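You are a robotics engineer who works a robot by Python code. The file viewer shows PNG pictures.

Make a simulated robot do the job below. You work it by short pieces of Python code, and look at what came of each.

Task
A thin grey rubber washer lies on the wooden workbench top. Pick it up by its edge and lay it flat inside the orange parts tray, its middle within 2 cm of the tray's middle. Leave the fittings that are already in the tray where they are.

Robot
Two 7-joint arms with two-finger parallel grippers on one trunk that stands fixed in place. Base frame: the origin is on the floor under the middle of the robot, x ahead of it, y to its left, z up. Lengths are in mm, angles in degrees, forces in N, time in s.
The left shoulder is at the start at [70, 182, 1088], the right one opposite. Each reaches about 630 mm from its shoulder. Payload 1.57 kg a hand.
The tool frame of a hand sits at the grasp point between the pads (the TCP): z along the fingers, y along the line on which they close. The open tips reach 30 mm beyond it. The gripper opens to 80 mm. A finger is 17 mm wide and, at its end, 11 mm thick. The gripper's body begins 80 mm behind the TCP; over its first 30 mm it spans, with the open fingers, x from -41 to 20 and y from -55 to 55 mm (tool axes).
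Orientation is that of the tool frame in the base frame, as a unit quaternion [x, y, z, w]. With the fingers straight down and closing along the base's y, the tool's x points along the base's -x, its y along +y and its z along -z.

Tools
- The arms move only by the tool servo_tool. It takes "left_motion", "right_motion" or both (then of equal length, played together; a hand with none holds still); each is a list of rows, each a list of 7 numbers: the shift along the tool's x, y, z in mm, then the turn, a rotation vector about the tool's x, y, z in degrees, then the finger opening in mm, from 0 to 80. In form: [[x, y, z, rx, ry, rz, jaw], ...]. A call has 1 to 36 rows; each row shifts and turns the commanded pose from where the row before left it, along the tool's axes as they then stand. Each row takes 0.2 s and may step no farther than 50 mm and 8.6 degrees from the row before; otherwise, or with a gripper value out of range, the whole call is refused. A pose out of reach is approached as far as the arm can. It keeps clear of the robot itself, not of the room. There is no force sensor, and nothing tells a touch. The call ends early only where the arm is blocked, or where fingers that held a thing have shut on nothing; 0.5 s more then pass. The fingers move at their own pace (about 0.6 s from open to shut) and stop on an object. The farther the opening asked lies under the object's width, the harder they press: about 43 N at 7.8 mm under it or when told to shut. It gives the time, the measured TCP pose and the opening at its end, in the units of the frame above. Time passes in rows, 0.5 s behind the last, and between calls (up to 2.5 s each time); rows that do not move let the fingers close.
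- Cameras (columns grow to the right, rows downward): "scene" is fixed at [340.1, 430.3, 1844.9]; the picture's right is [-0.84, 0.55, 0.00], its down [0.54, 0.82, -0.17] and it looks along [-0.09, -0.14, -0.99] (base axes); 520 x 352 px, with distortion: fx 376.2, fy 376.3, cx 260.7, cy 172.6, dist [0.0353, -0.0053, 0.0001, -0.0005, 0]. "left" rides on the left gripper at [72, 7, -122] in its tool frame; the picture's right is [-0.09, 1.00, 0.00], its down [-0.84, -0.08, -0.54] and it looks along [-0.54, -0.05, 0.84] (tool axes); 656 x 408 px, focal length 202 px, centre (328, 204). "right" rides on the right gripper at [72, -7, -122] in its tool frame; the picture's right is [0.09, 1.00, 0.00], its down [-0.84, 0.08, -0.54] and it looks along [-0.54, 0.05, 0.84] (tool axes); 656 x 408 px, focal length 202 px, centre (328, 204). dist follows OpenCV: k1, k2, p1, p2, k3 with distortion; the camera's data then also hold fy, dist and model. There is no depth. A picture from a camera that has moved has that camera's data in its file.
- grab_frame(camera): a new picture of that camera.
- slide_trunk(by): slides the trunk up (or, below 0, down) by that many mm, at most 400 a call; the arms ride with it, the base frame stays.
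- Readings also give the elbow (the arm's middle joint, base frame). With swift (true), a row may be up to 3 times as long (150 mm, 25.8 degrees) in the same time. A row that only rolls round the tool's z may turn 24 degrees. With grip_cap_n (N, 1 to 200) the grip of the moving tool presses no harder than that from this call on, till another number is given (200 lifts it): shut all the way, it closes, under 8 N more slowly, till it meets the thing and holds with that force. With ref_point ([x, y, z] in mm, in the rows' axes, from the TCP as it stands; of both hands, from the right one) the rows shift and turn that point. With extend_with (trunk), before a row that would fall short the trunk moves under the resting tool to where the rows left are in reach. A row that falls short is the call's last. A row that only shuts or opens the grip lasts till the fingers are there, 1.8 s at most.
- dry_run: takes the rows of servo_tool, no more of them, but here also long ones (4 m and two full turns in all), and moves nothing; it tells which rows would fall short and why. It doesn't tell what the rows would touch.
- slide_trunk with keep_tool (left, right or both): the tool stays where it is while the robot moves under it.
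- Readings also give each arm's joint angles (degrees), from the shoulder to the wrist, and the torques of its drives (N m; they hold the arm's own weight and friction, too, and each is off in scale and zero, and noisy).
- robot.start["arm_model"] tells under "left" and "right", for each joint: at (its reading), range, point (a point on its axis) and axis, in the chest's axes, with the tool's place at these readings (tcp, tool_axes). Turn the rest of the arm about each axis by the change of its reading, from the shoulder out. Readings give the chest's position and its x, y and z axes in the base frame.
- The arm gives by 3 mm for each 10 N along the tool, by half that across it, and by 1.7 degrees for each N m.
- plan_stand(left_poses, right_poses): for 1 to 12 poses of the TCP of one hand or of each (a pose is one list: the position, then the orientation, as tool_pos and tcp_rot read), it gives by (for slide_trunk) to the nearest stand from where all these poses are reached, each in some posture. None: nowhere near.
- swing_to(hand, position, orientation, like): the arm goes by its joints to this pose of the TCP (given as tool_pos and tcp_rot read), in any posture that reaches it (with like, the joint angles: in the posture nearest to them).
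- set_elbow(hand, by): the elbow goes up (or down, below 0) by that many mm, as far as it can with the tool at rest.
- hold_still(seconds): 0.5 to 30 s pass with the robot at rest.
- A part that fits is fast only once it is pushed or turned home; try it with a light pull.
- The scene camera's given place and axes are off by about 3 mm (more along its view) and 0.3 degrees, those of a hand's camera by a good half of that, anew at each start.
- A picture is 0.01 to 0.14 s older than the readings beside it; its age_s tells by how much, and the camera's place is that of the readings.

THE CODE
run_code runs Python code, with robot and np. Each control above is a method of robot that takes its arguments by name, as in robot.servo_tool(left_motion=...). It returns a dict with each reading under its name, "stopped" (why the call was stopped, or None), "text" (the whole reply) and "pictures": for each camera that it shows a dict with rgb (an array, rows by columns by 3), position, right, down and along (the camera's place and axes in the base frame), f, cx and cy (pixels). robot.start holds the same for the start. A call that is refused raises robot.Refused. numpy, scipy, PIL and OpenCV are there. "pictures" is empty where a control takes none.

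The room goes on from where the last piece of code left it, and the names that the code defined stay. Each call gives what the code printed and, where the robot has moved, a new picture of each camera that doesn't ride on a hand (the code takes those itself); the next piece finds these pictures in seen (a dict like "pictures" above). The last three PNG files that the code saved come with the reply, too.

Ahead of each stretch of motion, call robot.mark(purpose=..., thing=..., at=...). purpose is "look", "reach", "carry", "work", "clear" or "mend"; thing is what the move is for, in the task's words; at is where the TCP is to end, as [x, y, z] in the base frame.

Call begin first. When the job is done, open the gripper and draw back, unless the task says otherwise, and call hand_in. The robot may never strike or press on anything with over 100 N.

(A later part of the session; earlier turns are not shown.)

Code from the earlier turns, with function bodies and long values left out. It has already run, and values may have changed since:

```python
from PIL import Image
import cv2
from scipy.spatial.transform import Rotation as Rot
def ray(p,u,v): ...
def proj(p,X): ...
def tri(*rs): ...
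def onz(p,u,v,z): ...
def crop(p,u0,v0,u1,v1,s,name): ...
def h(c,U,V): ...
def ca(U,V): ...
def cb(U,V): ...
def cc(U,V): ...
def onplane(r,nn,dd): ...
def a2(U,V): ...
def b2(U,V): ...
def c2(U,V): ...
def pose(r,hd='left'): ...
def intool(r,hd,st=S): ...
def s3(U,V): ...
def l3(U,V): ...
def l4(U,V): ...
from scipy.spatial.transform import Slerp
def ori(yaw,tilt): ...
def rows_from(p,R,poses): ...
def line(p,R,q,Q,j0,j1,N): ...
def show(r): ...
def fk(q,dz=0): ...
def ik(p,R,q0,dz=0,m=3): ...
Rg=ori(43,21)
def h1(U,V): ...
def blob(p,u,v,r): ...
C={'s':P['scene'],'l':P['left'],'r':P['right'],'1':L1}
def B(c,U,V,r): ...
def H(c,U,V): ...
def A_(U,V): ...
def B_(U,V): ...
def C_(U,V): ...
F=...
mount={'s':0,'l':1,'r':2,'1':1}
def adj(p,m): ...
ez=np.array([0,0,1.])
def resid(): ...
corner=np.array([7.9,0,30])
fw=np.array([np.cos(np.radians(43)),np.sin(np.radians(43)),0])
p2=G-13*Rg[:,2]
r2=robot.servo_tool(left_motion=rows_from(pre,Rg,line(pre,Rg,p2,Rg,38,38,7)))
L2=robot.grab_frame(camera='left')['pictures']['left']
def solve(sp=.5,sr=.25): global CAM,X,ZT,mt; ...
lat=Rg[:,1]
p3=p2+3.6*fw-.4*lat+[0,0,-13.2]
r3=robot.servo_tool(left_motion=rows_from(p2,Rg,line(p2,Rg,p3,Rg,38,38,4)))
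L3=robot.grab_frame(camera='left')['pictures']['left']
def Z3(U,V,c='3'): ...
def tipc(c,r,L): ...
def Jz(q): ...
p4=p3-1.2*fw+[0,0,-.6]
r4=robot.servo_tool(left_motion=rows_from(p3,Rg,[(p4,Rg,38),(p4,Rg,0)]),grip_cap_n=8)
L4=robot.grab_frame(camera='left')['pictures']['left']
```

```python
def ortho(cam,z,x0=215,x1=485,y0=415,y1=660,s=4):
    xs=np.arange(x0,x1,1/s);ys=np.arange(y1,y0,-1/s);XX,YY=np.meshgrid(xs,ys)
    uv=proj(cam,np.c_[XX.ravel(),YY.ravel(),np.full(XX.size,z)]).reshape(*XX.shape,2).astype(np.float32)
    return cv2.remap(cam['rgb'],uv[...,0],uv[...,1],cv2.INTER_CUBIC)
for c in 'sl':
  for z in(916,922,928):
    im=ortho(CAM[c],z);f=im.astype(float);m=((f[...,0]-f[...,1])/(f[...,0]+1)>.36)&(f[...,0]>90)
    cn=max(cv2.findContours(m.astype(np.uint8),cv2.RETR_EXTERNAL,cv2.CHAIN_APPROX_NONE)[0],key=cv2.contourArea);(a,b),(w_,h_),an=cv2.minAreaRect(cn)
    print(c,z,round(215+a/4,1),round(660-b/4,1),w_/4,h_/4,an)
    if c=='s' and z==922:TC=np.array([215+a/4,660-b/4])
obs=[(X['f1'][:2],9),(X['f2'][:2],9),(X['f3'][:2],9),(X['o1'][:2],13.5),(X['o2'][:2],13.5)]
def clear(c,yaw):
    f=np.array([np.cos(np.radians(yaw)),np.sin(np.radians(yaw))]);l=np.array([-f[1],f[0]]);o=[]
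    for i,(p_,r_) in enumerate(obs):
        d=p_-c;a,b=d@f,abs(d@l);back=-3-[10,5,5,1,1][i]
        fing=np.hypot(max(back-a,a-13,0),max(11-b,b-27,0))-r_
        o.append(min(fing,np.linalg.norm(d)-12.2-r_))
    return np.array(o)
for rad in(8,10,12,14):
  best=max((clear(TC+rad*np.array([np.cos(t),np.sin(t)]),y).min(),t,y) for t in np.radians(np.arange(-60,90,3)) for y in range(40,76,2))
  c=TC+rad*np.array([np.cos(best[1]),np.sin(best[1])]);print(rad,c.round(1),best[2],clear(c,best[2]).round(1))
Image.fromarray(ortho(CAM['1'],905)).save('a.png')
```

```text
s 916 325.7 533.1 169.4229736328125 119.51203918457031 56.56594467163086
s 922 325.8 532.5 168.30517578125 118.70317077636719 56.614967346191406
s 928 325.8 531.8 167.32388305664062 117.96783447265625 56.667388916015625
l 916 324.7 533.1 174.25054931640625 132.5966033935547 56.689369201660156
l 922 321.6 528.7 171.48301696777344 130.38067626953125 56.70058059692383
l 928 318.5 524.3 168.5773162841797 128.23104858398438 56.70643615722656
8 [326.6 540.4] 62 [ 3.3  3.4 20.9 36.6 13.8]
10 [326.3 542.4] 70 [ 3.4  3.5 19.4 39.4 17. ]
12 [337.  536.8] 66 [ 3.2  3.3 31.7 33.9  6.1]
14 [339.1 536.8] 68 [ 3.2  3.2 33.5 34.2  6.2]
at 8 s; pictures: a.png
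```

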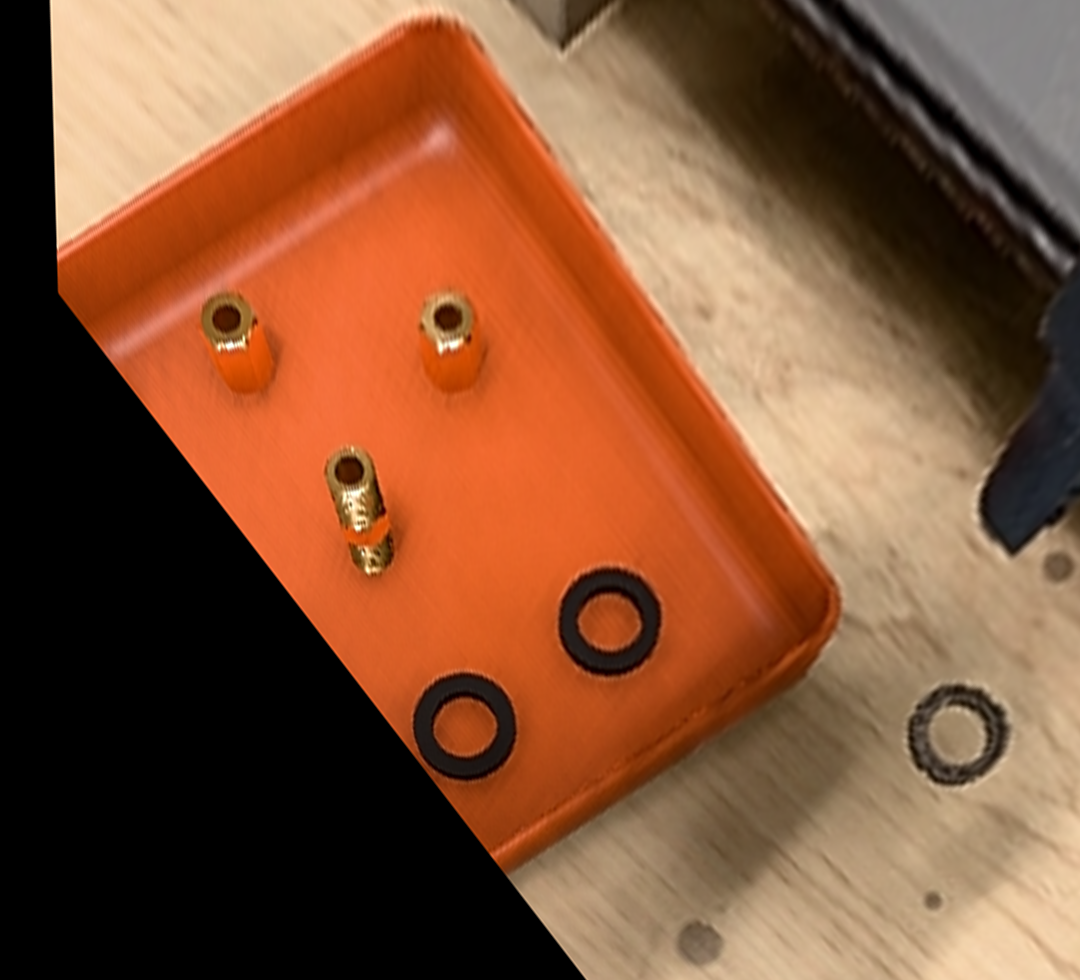

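```python
obs=[(X['f1'][:2],7.5),(X['f2'][:2],7),(X['f3'][:2],8),(X['o1'][:2],13),(X['o2'][:2],13)]
best=max((clear(TC+8*np.array([np.cos(t),np.sin(t)]),y).min(),t,y) for t in np.radians(np.arange(10,60,2)) for y in range(50,70,1))
c=TC+8*np.array([np.cos(best[1]),np.sin(best[1])]);yaw=best[2];print(c,yaw,clear(c,yaw))
Rp=ori(yaw,21);Rz=Rp@Rg.T
rel=np.r_[(p4-X['w'])[:2],0]       # commanded TCP relative to the washer
T=np.r_[c,p3[2]+3.5]+Rz@rel
p5=T+[0,0,32]
N=14;sl=Slerp([0,1],Rot.from_matrix([Rg,Rp]));ps=[]
cp=[p4,p4+[0,0,70]-12*fw,p5+[8,-4,36],p5]
for i in range(1,N+1):
    t=i/N;s=t*t*(3-2*t);u=s*s*(3-2*s)
    ps.append(((1-s)**3*cp[0]+3*s*(1-s)**2*cp[1]+3*s*s*(1-s)*cp[2]+s**3*cp[3],sl(u).as_matrix(),0))
print(np.array([a+b@corner for a,b,_ in ps]).round())
rows=rows_from(p4,Rg,ps)
d=robot.dry_run(left_motion=rows_from(p4,Rg,ps+[(T,Rp,0)]))['text'];print(d)
if 'every row is in reach' in d:
    robot.mark(purpose='carry',thing='grey rubber washer',at=T.round(1).tolist())
    r5=robot.servo_tool(left_motion=rows);show(r5);print(p5)
    L5=robot.grab_frame(camera='left')['pictures']['left']
    crop(L5,0,0,656,408,2,'a.png');crop(L5,270,115,390,205,10,'b.png')
```

```text
[330.49973685 538.92486423] 62 [ 4.89993412  4.87946063 26.04976163 36.23988169 10.75391335]
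[[452. 476. 901.]
 [451. 475. 909.]
 [446. 476. 920.]
 [438. 479. 932.]
 [425. 484. 942.]
 [409. 492. 951.]
 [391. 502. 956.]
 [372. 512. 957.]
 [356. 521. 955.]
 [344. 528. 951.]
 [336. 533. 945.]
 [331. 536. 940.]
 [329. 537. 935.]
 [329. 537. 934.]]
every row is in reach
{'stopped': None, 'time_s': 11.5, 'left_tool_pos': [326.5, 532.4, 966.5], 'left_tcp_rot': [-0.507, 0.843, 0.095, 0.157], 'left_opening': 22.7, 'left_joint angles': [-8.2, 117.1, -9.2, 73.1, -74.3, 66.8, -133.2], 'left_joint torques': [3.12, 5.92, 2.74, -2.04, -0.2, -0.13, -0.03], 'left_elbow': [106.9, 378.1, 1179.7], "left joints allow a turn about the tool's z of": [40.0, -340.0], 'chest position': [1.3, 3.1, 1087.7]}
[327.40575746 533.87581336 964.77506514]
at 12 s; pictures: scene, a.png, b.png
```

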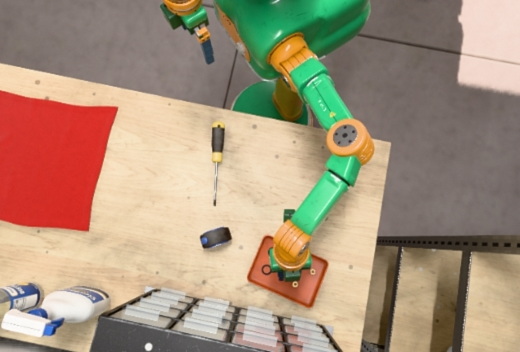

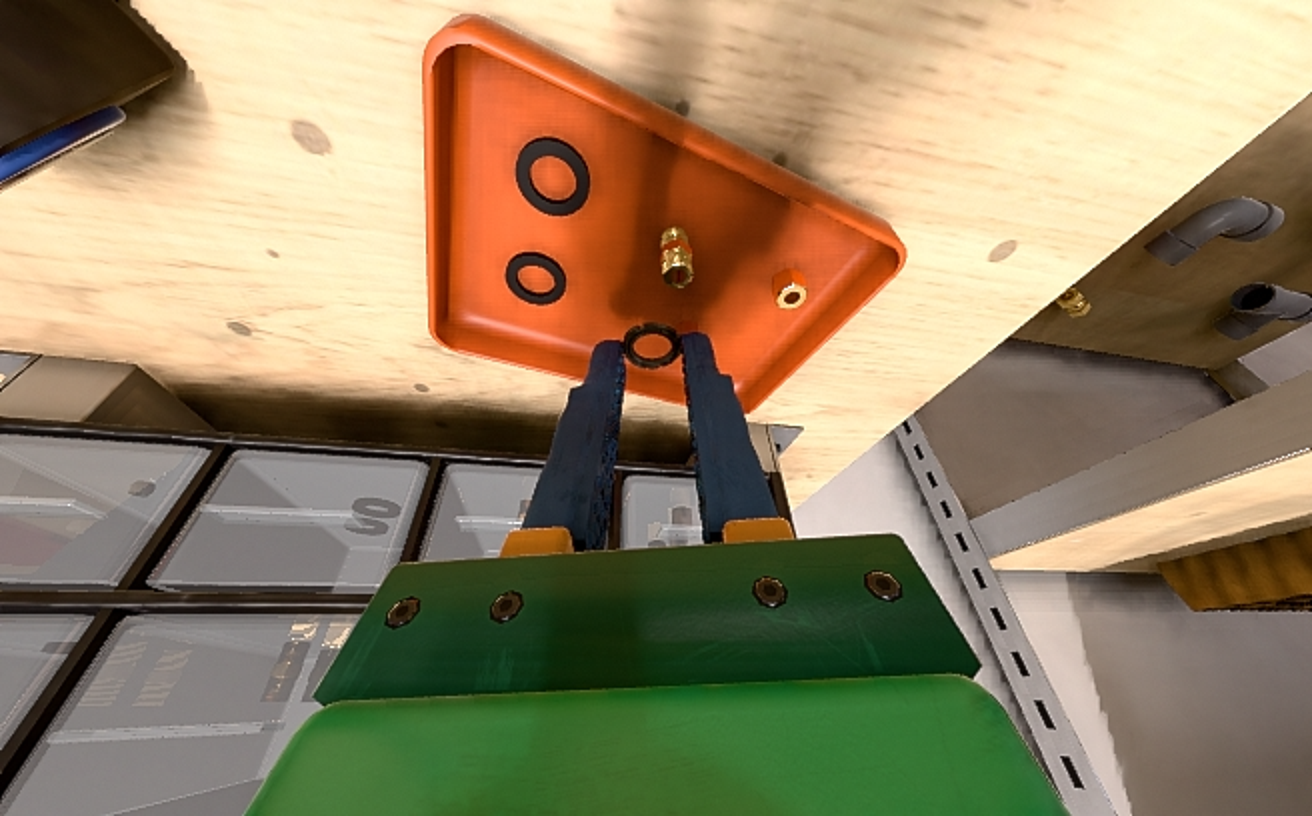

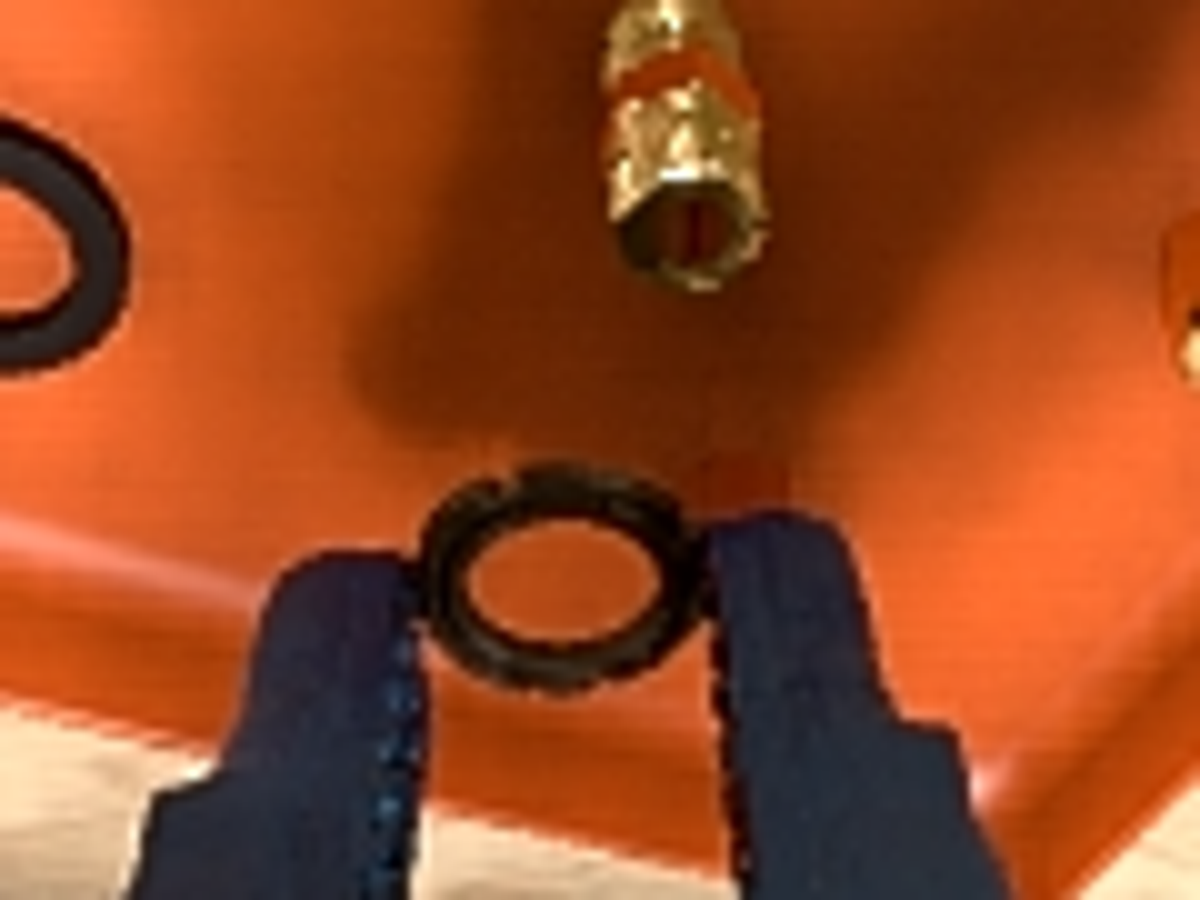

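```python
C['5']=L5;mount['5']=1
F['D'][1].append(H('5',311,137));F['E'][1].append(H('5',238,328));F['I'][1].append(H('5',272,253));F['K'][1].append(H('5',421,387));F['C'][1].append(H('5',1003,250))
F['o1'][1].append(H('5',552,177));F['o2'][1].append(H('5',535,278));F['f1'][1].append(Z3(692,234,'5'));F['f3'][1].append(H('5',791,297));F['br'][1].append(H('5',804,427))
solve()
t5=tipc('5',r5,L5);print(t5)
f_=np.array([np.cos(np.radians(yaw)),np.sin(np.radians(yaw)),0]);l_=Rp[:,1]
for k in['f1','f2','o2']:d=X[k]-t5.mean(0);print(k,round(d@f_,1),round(d@l_,1),round(d[2],1))
cw=(t5.mean(0)+3*f_)[:2];print(cw,clear(cw,yaw))
crop(L5,240,55,420,165,7,'a.png')
```

```text
[[ 2.2  -0.79 -1.87  0.12  0.07 -0.03]
 [-0.74  1.36 -0.52 -0.07  0.04  0.11]
 [-0.08 -0.13  1.36 -0.02 -0.01 -0.04]] [[-0.    0.23  0.03 -0.16 -0.04  0.05]
 [-0.01 -0.01  0.05 -0.04 -0.01 -0.09]
 [-0.46 -0.32 -1.01  0.24  0.14  0.02]
 [ 0.95  0.48  0.26 -0.03  0.03  0.04]
 [-0.3  -0.49 -0.07  0.12 -0.03  0.06]
 [-0.05  0.19  0.55 -0.16  0.01  0.05]] 901.20696889534 1.9603655424468887 5.920509710961426 0.6850495874931133
A [176.  478.1 901.2] [('s', [0.0, -0.1]), ('l', [0.0, -0.0]), ('r', [-0.0, 0.0])]
B [189.9 282.4 901.2] [('s', [0.1, -0.1]), ('l', [0.0, -0.0]), ('r', [-0.0, 0.1])]
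C [192.7 609.8 901.2] [('s', [-0.2, -0.1]), ('l', [0.0, -0.2]), ('5', [-0.1, 0.1])]
D [391.1 424.8 901.1] [('s', [0.2, 0.2]), ('r', [0.3, -0.1]), ('1', [-1.2, -0.4]), ('2', [-0.0, 0.0]), ('3', [0.2, 0.1]), ('5', [-0.1, 0.1])]
E [511.1 443.9 901.3] [('s', [-0.2, 0.0]), ('1', [0.1, -0.0]), ('2', [-0.0, 0.0]), ('3', [-0.1, 0.0]), ('5', [0.2, -0.1])]
F [194.3 184.3 901.2] [('l', [0.0, 0.0]), ('r', [-0.0, -0.0])]
G [131.6 275.4 901.2] [('l', [0.0, -0.0]), ('r', [-0.0, -0.0]), ('s', [-0.1, 0.0])]
I [450.9 435.7 901.2] [('1', [0.2, 0.0]), ('s', [0.0, 0.2]), ('2', [0.0, 0.0]), ('3', [-0.1, -0.1]), ('5', [-0.1, 0.0])]
J [593.3 363.  901.2] [('1', [-0.0, 0.0]), ('s', [-0.1, -0.1]), ('2', [0.1, -0.1]), ('3', [-0.1, 0.1])]
w [455.9 477.1 902.4] [('s', [0.0, -0.1]), ('r', [-0.2, -0.2]), ('1', [0.2, 0.1]), ('2', [-0.0, -0.1]), ('3', [-0.1, 0.1])]
o1 [331.5 476.4 907.4] [('1', [0.1, 0.1]), ('l', [-0.0, 0.3]), ('s', [0.0, -0.3]), ('r', [-0.2, 0.2]), ('5', [0.2, -0.1])]
o2 [367.4 502.5 907.3] [('1', [0.1, 0.0]), ('l', [-0.2, 0.2]), ('s', [0.1, -0.2]), ('r', [-0.0, 0.1]), ('2', [-0.3, -0.2]), ('3', [0.2, 0.1]), ('5', [0.2, 0.2])]
f1 [308.9 521.2 929.3] [('1', [-0.1, 0.1]), ('l', [0.2, 0.4]), ('s', [0.3, 0.1]), ('2', [0.1, 0.1]), ('5', [-0.0, -0.6])]
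f2 [328.8 567.5 917.3] [('1', [0.2, 0.2]), ('l', [-0.4, 0.2]), ('s', [0.2, 0.0]), ('2', [0.3, 0.1]), ('3', [-0.3, -0.2])]
f3 [277.6 566.2 917.7] [('1', [-0.0, 0.0]), ('l', [-0.2, 0.3]), ('s', [0.0, 0.0]), ('5', [0.3, -0.0])]
br [307.4 698.2 903.3] [('1', [-0.1, -0.1]), ('l', [-0.0, -0.4]), ('s', [-0.1, 0.1]), ('2', [-0.3, -0.1]), ('3', [0.3, 0.2]), ('5', [-0.2, 0.1])]
K [483.2 520.7 901.2] [('1', [0.1, 0.2]), ('2', [0.1, 0.1]), ('3', [-0.1, -0.3]), ('5', [-0.1, 0.0])]
br2 [629.1 374.6 903.4] [('1', [-0.0, -0.2]), ('2', [-0.4, 0.1]), ('3', [0.4, 0.1])]
[[348.59957894 527.00251007 936.0661756 ]
 [313.07643405 545.27597577 935.92198246]]
f1 -23.5 12.4 -6.7
f2 26.8 16.6 -18.7
o2 -12.6 -48.1 -28.7
[332.24642118 538.7880857 ] [ 5.59918447  4.18021028 27.65620598 36.12634908  9.63754256]
at 12 s; pictures: a.png
```

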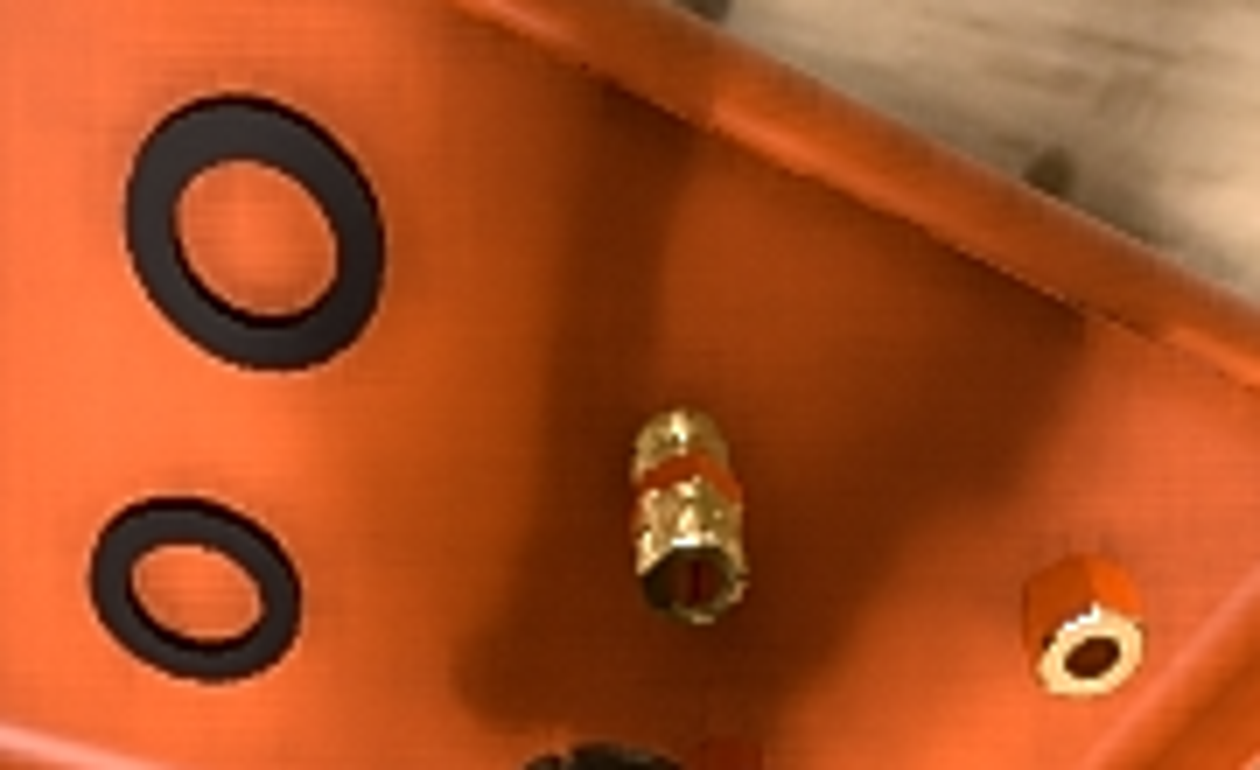

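```python
p6=p5-1.5*f_+[0,0,-31.8]
robot.mark(purpose='carry',thing='grey rubber washer',at=p6.round(1).tolist())
r6=robot.servo_tool(left_motion=rows_from(p5,Rp,line(p5,Rp,p6,Rp,0,0,7)));show(r6);print(p6)
L6=robot.grab_frame(camera='left')['pictures']['left']
crop(L6,0,0,656,408,2,'a.png');crop(L6,270,115,390,205,10,'b.png')
```

```text
{'stopped': None, 'time_s': 13.2, 'left_tool_pos': [325.1, 531.2, 934.0], 'left_tcp_rot': [-0.505, 0.843, 0.095, 0.157], 'left_opening': 22.7, 'left_joint angles': [-9.5, 114.2, -11.6, 76.0, -77.4, 61.8, -130.0], 'left_joint torques': [2.85, 4.91, 1.89, -1.23, -0.19, 0.02, 0.05], 'left_elbow': [102.4, 386.5, 1170.2], "left joints allow a turn about the tool's z of": [40.0, -340.0], 'chest position': [1.4, 3.0, 1087.7]}
[326.70155011 532.55139197 932.97506514]
at 13 s; pictures: scene, a.png, b.png
```

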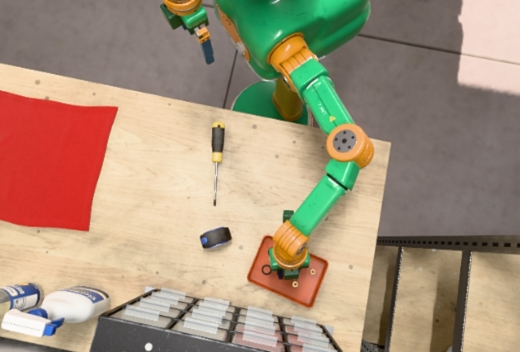

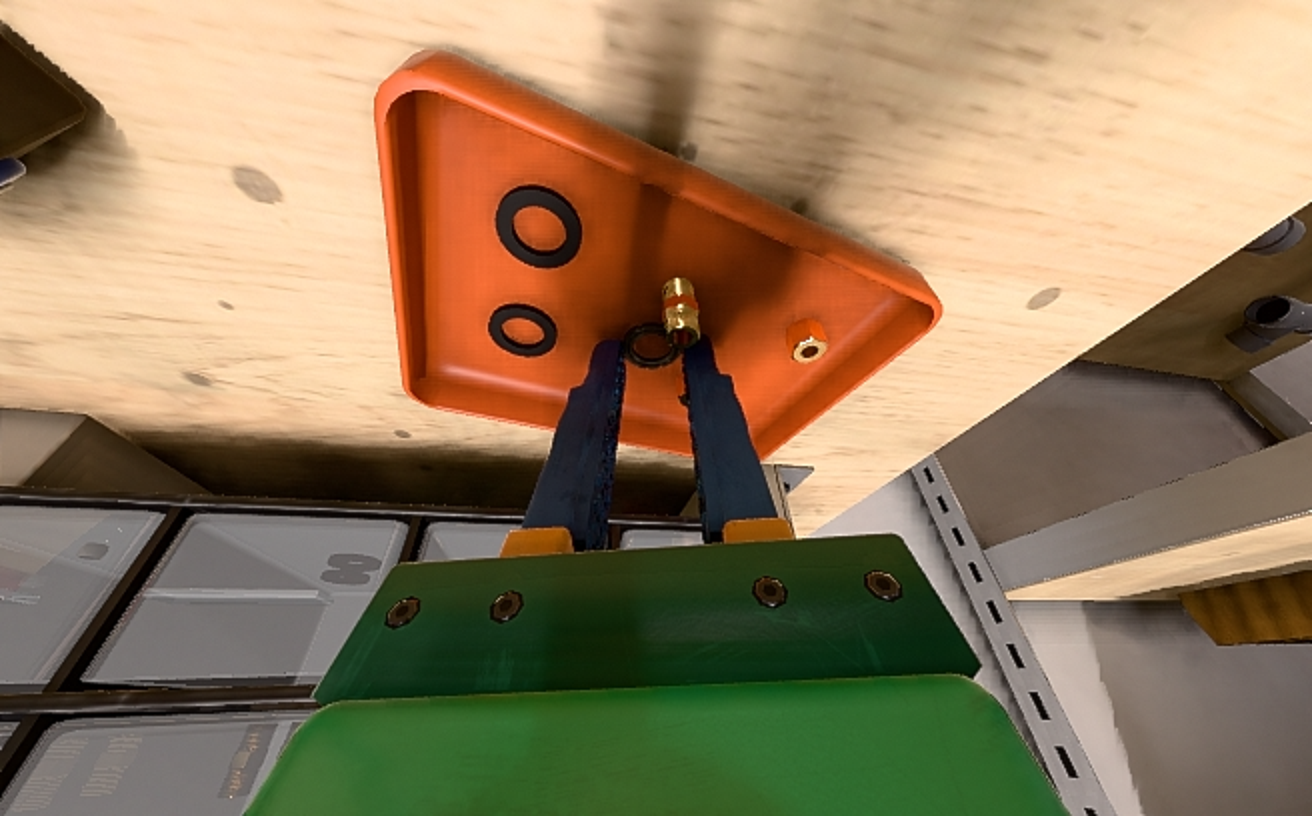

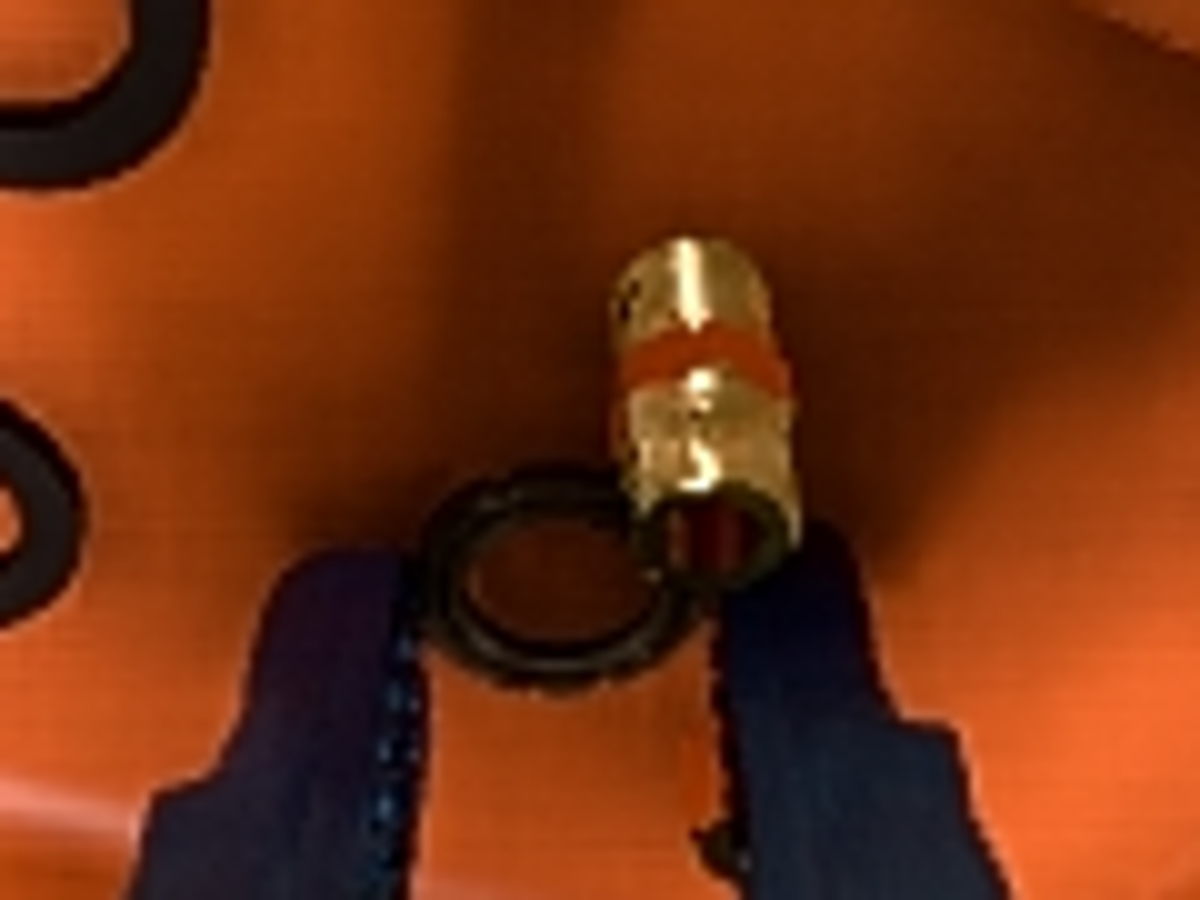

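```python
p7=p6+[0,0,105]-80*f_
cp=[p6,p6+[0,0,60],p6+[0,0,85]-5*f_,p7];ps=[(p6,Rp,30),(p6,Rp,30)];N=10
for i in range(1,N+1):
    t=i/N;s=t*t*(3-2*t)
    ps.append(((1-s)**3*cp[0]+3*s*(1-s)**2*cp[1]+3*s*s*(1-s)*cp[2]+s**3*cp[3],Rp,30))
rows=rows_from(p6,Rp,ps);rows[0]=rows[1]=[0,0,0,0,0,0,30]
d=robot.dry_run(left_motion=rows)['text'];print(d)
if 'every row is in reach' in d:
    robot.mark(purpose='clear',thing='grey rubber washer',at=p7.round(1).tolist())
    r7=robot.servo_tool(left_motion=rows);show(r7)
    L7=robot.grab_frame(camera='left')['pictures']['left'];S7=robot.grab_frame(camera='scene')['pictures']['scene']
    crop(L7,220,110,440,260,6,'a.png');crop(S7,180,210,350,352,7,'b.png')
```

```text
every row is in reach
{'stopped': None, 'time_s': 16.3, 'left_tool_pos': [286.6, 462.6, 1038.0], 'left_tcp_rot': [-0.507, 0.842, 0.095, 0.157], 'left_opening': 29.9, 'left_joint angles': [17.1, 129.4, -17.0, 96.4, -70.5, 78.3, -121.8], 'left_joint torques': [1.98, 4.28, 2.76, -2.11, -0.21, -0.08, -0.01], 'left_elbow': [51.3, 353.6, 1221.2], "left joints allow a turn about the tool's z of": [50.0, -300.0], 'chest position': [2.0, 2.3, 1088.8]}
at 16 s; pictures: scene, a.png, b.png
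```

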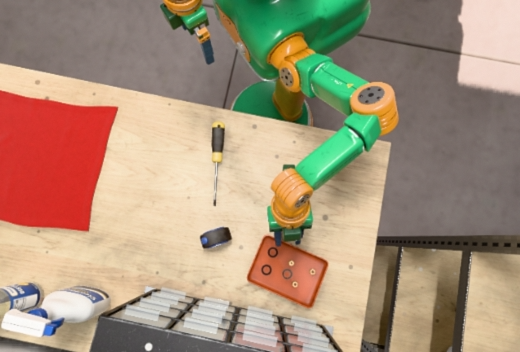

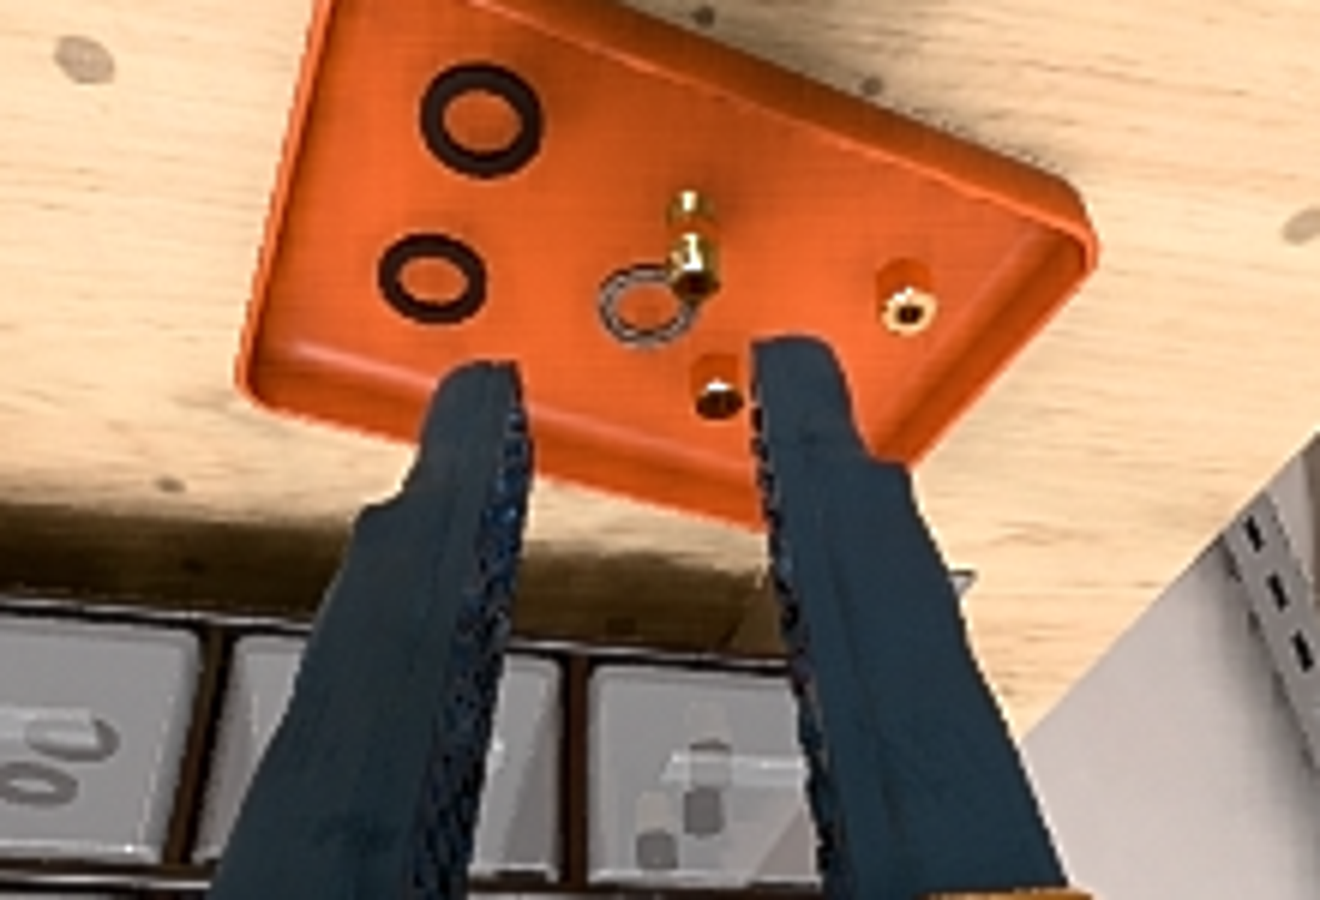

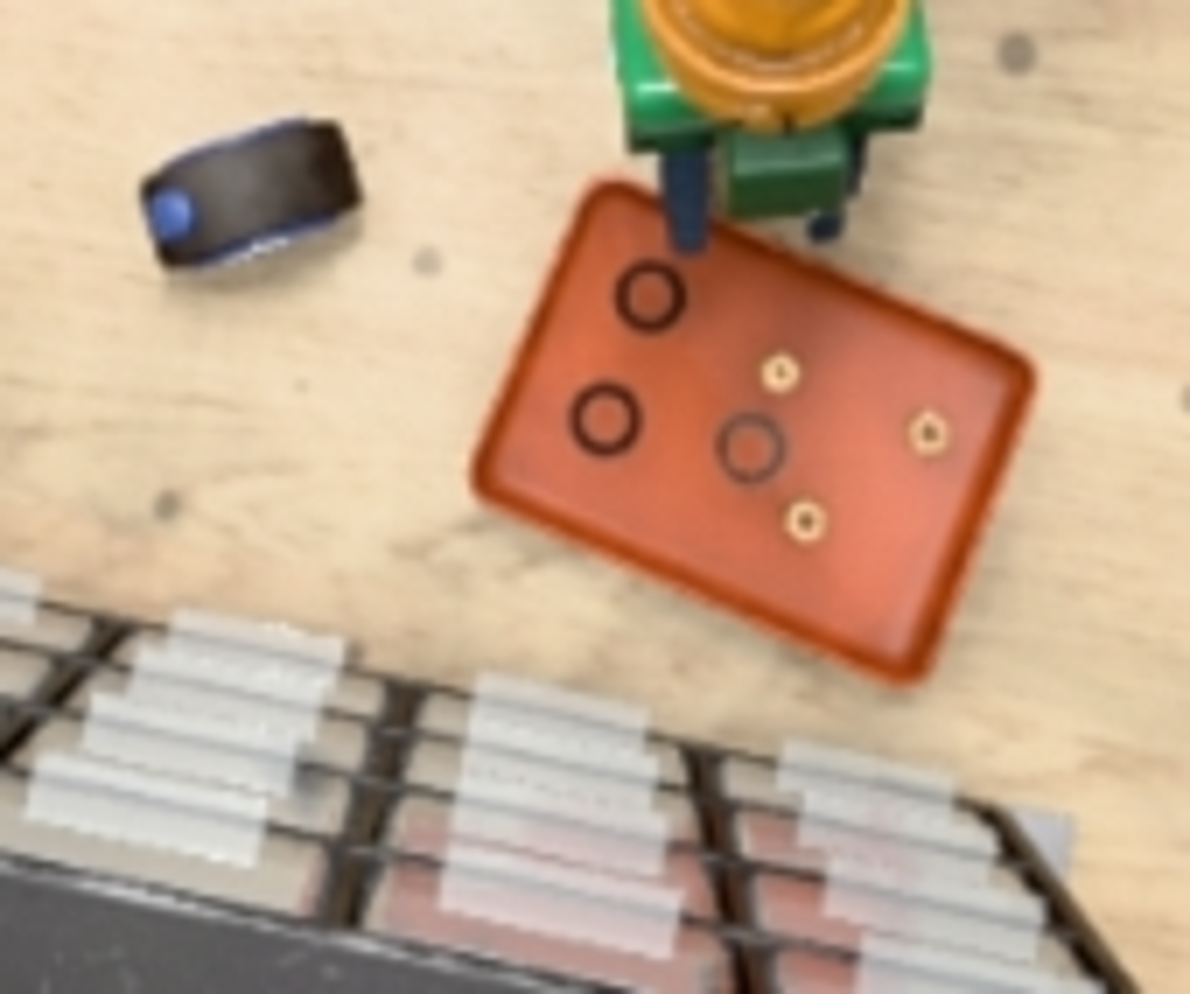

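```python
cam=dict(CAM['s']);im=ortho(cam,922);f=im.astype(float);m=((f[...,0]-f[...,1])/(f[...,0]+1)>.36)&(f[...,0]>90)
cn=max(cv2.findContours(m.astype(np.uint8),cv2.RETR_EXTERNAL,cv2.CHAIN_APPROX_NONE)[0],key=cv2.contourArea);(a,b),_,_=cv2.minAreaRect(cn);tc=np.array([215+a/4,660-b/4])
w=onz(cam,*A_(751,448)[1],906);print(tc,w,np.linalg.norm(w[:2]-tc))
```

```text
[326.58068085 531.5464325 ] [331.47499397 538.77272646 906.        ] 8.727750305982815
at 16 s; pictures: none, as the robot has not moved
```

Request:
hand_in()

```text
Handed in.
```

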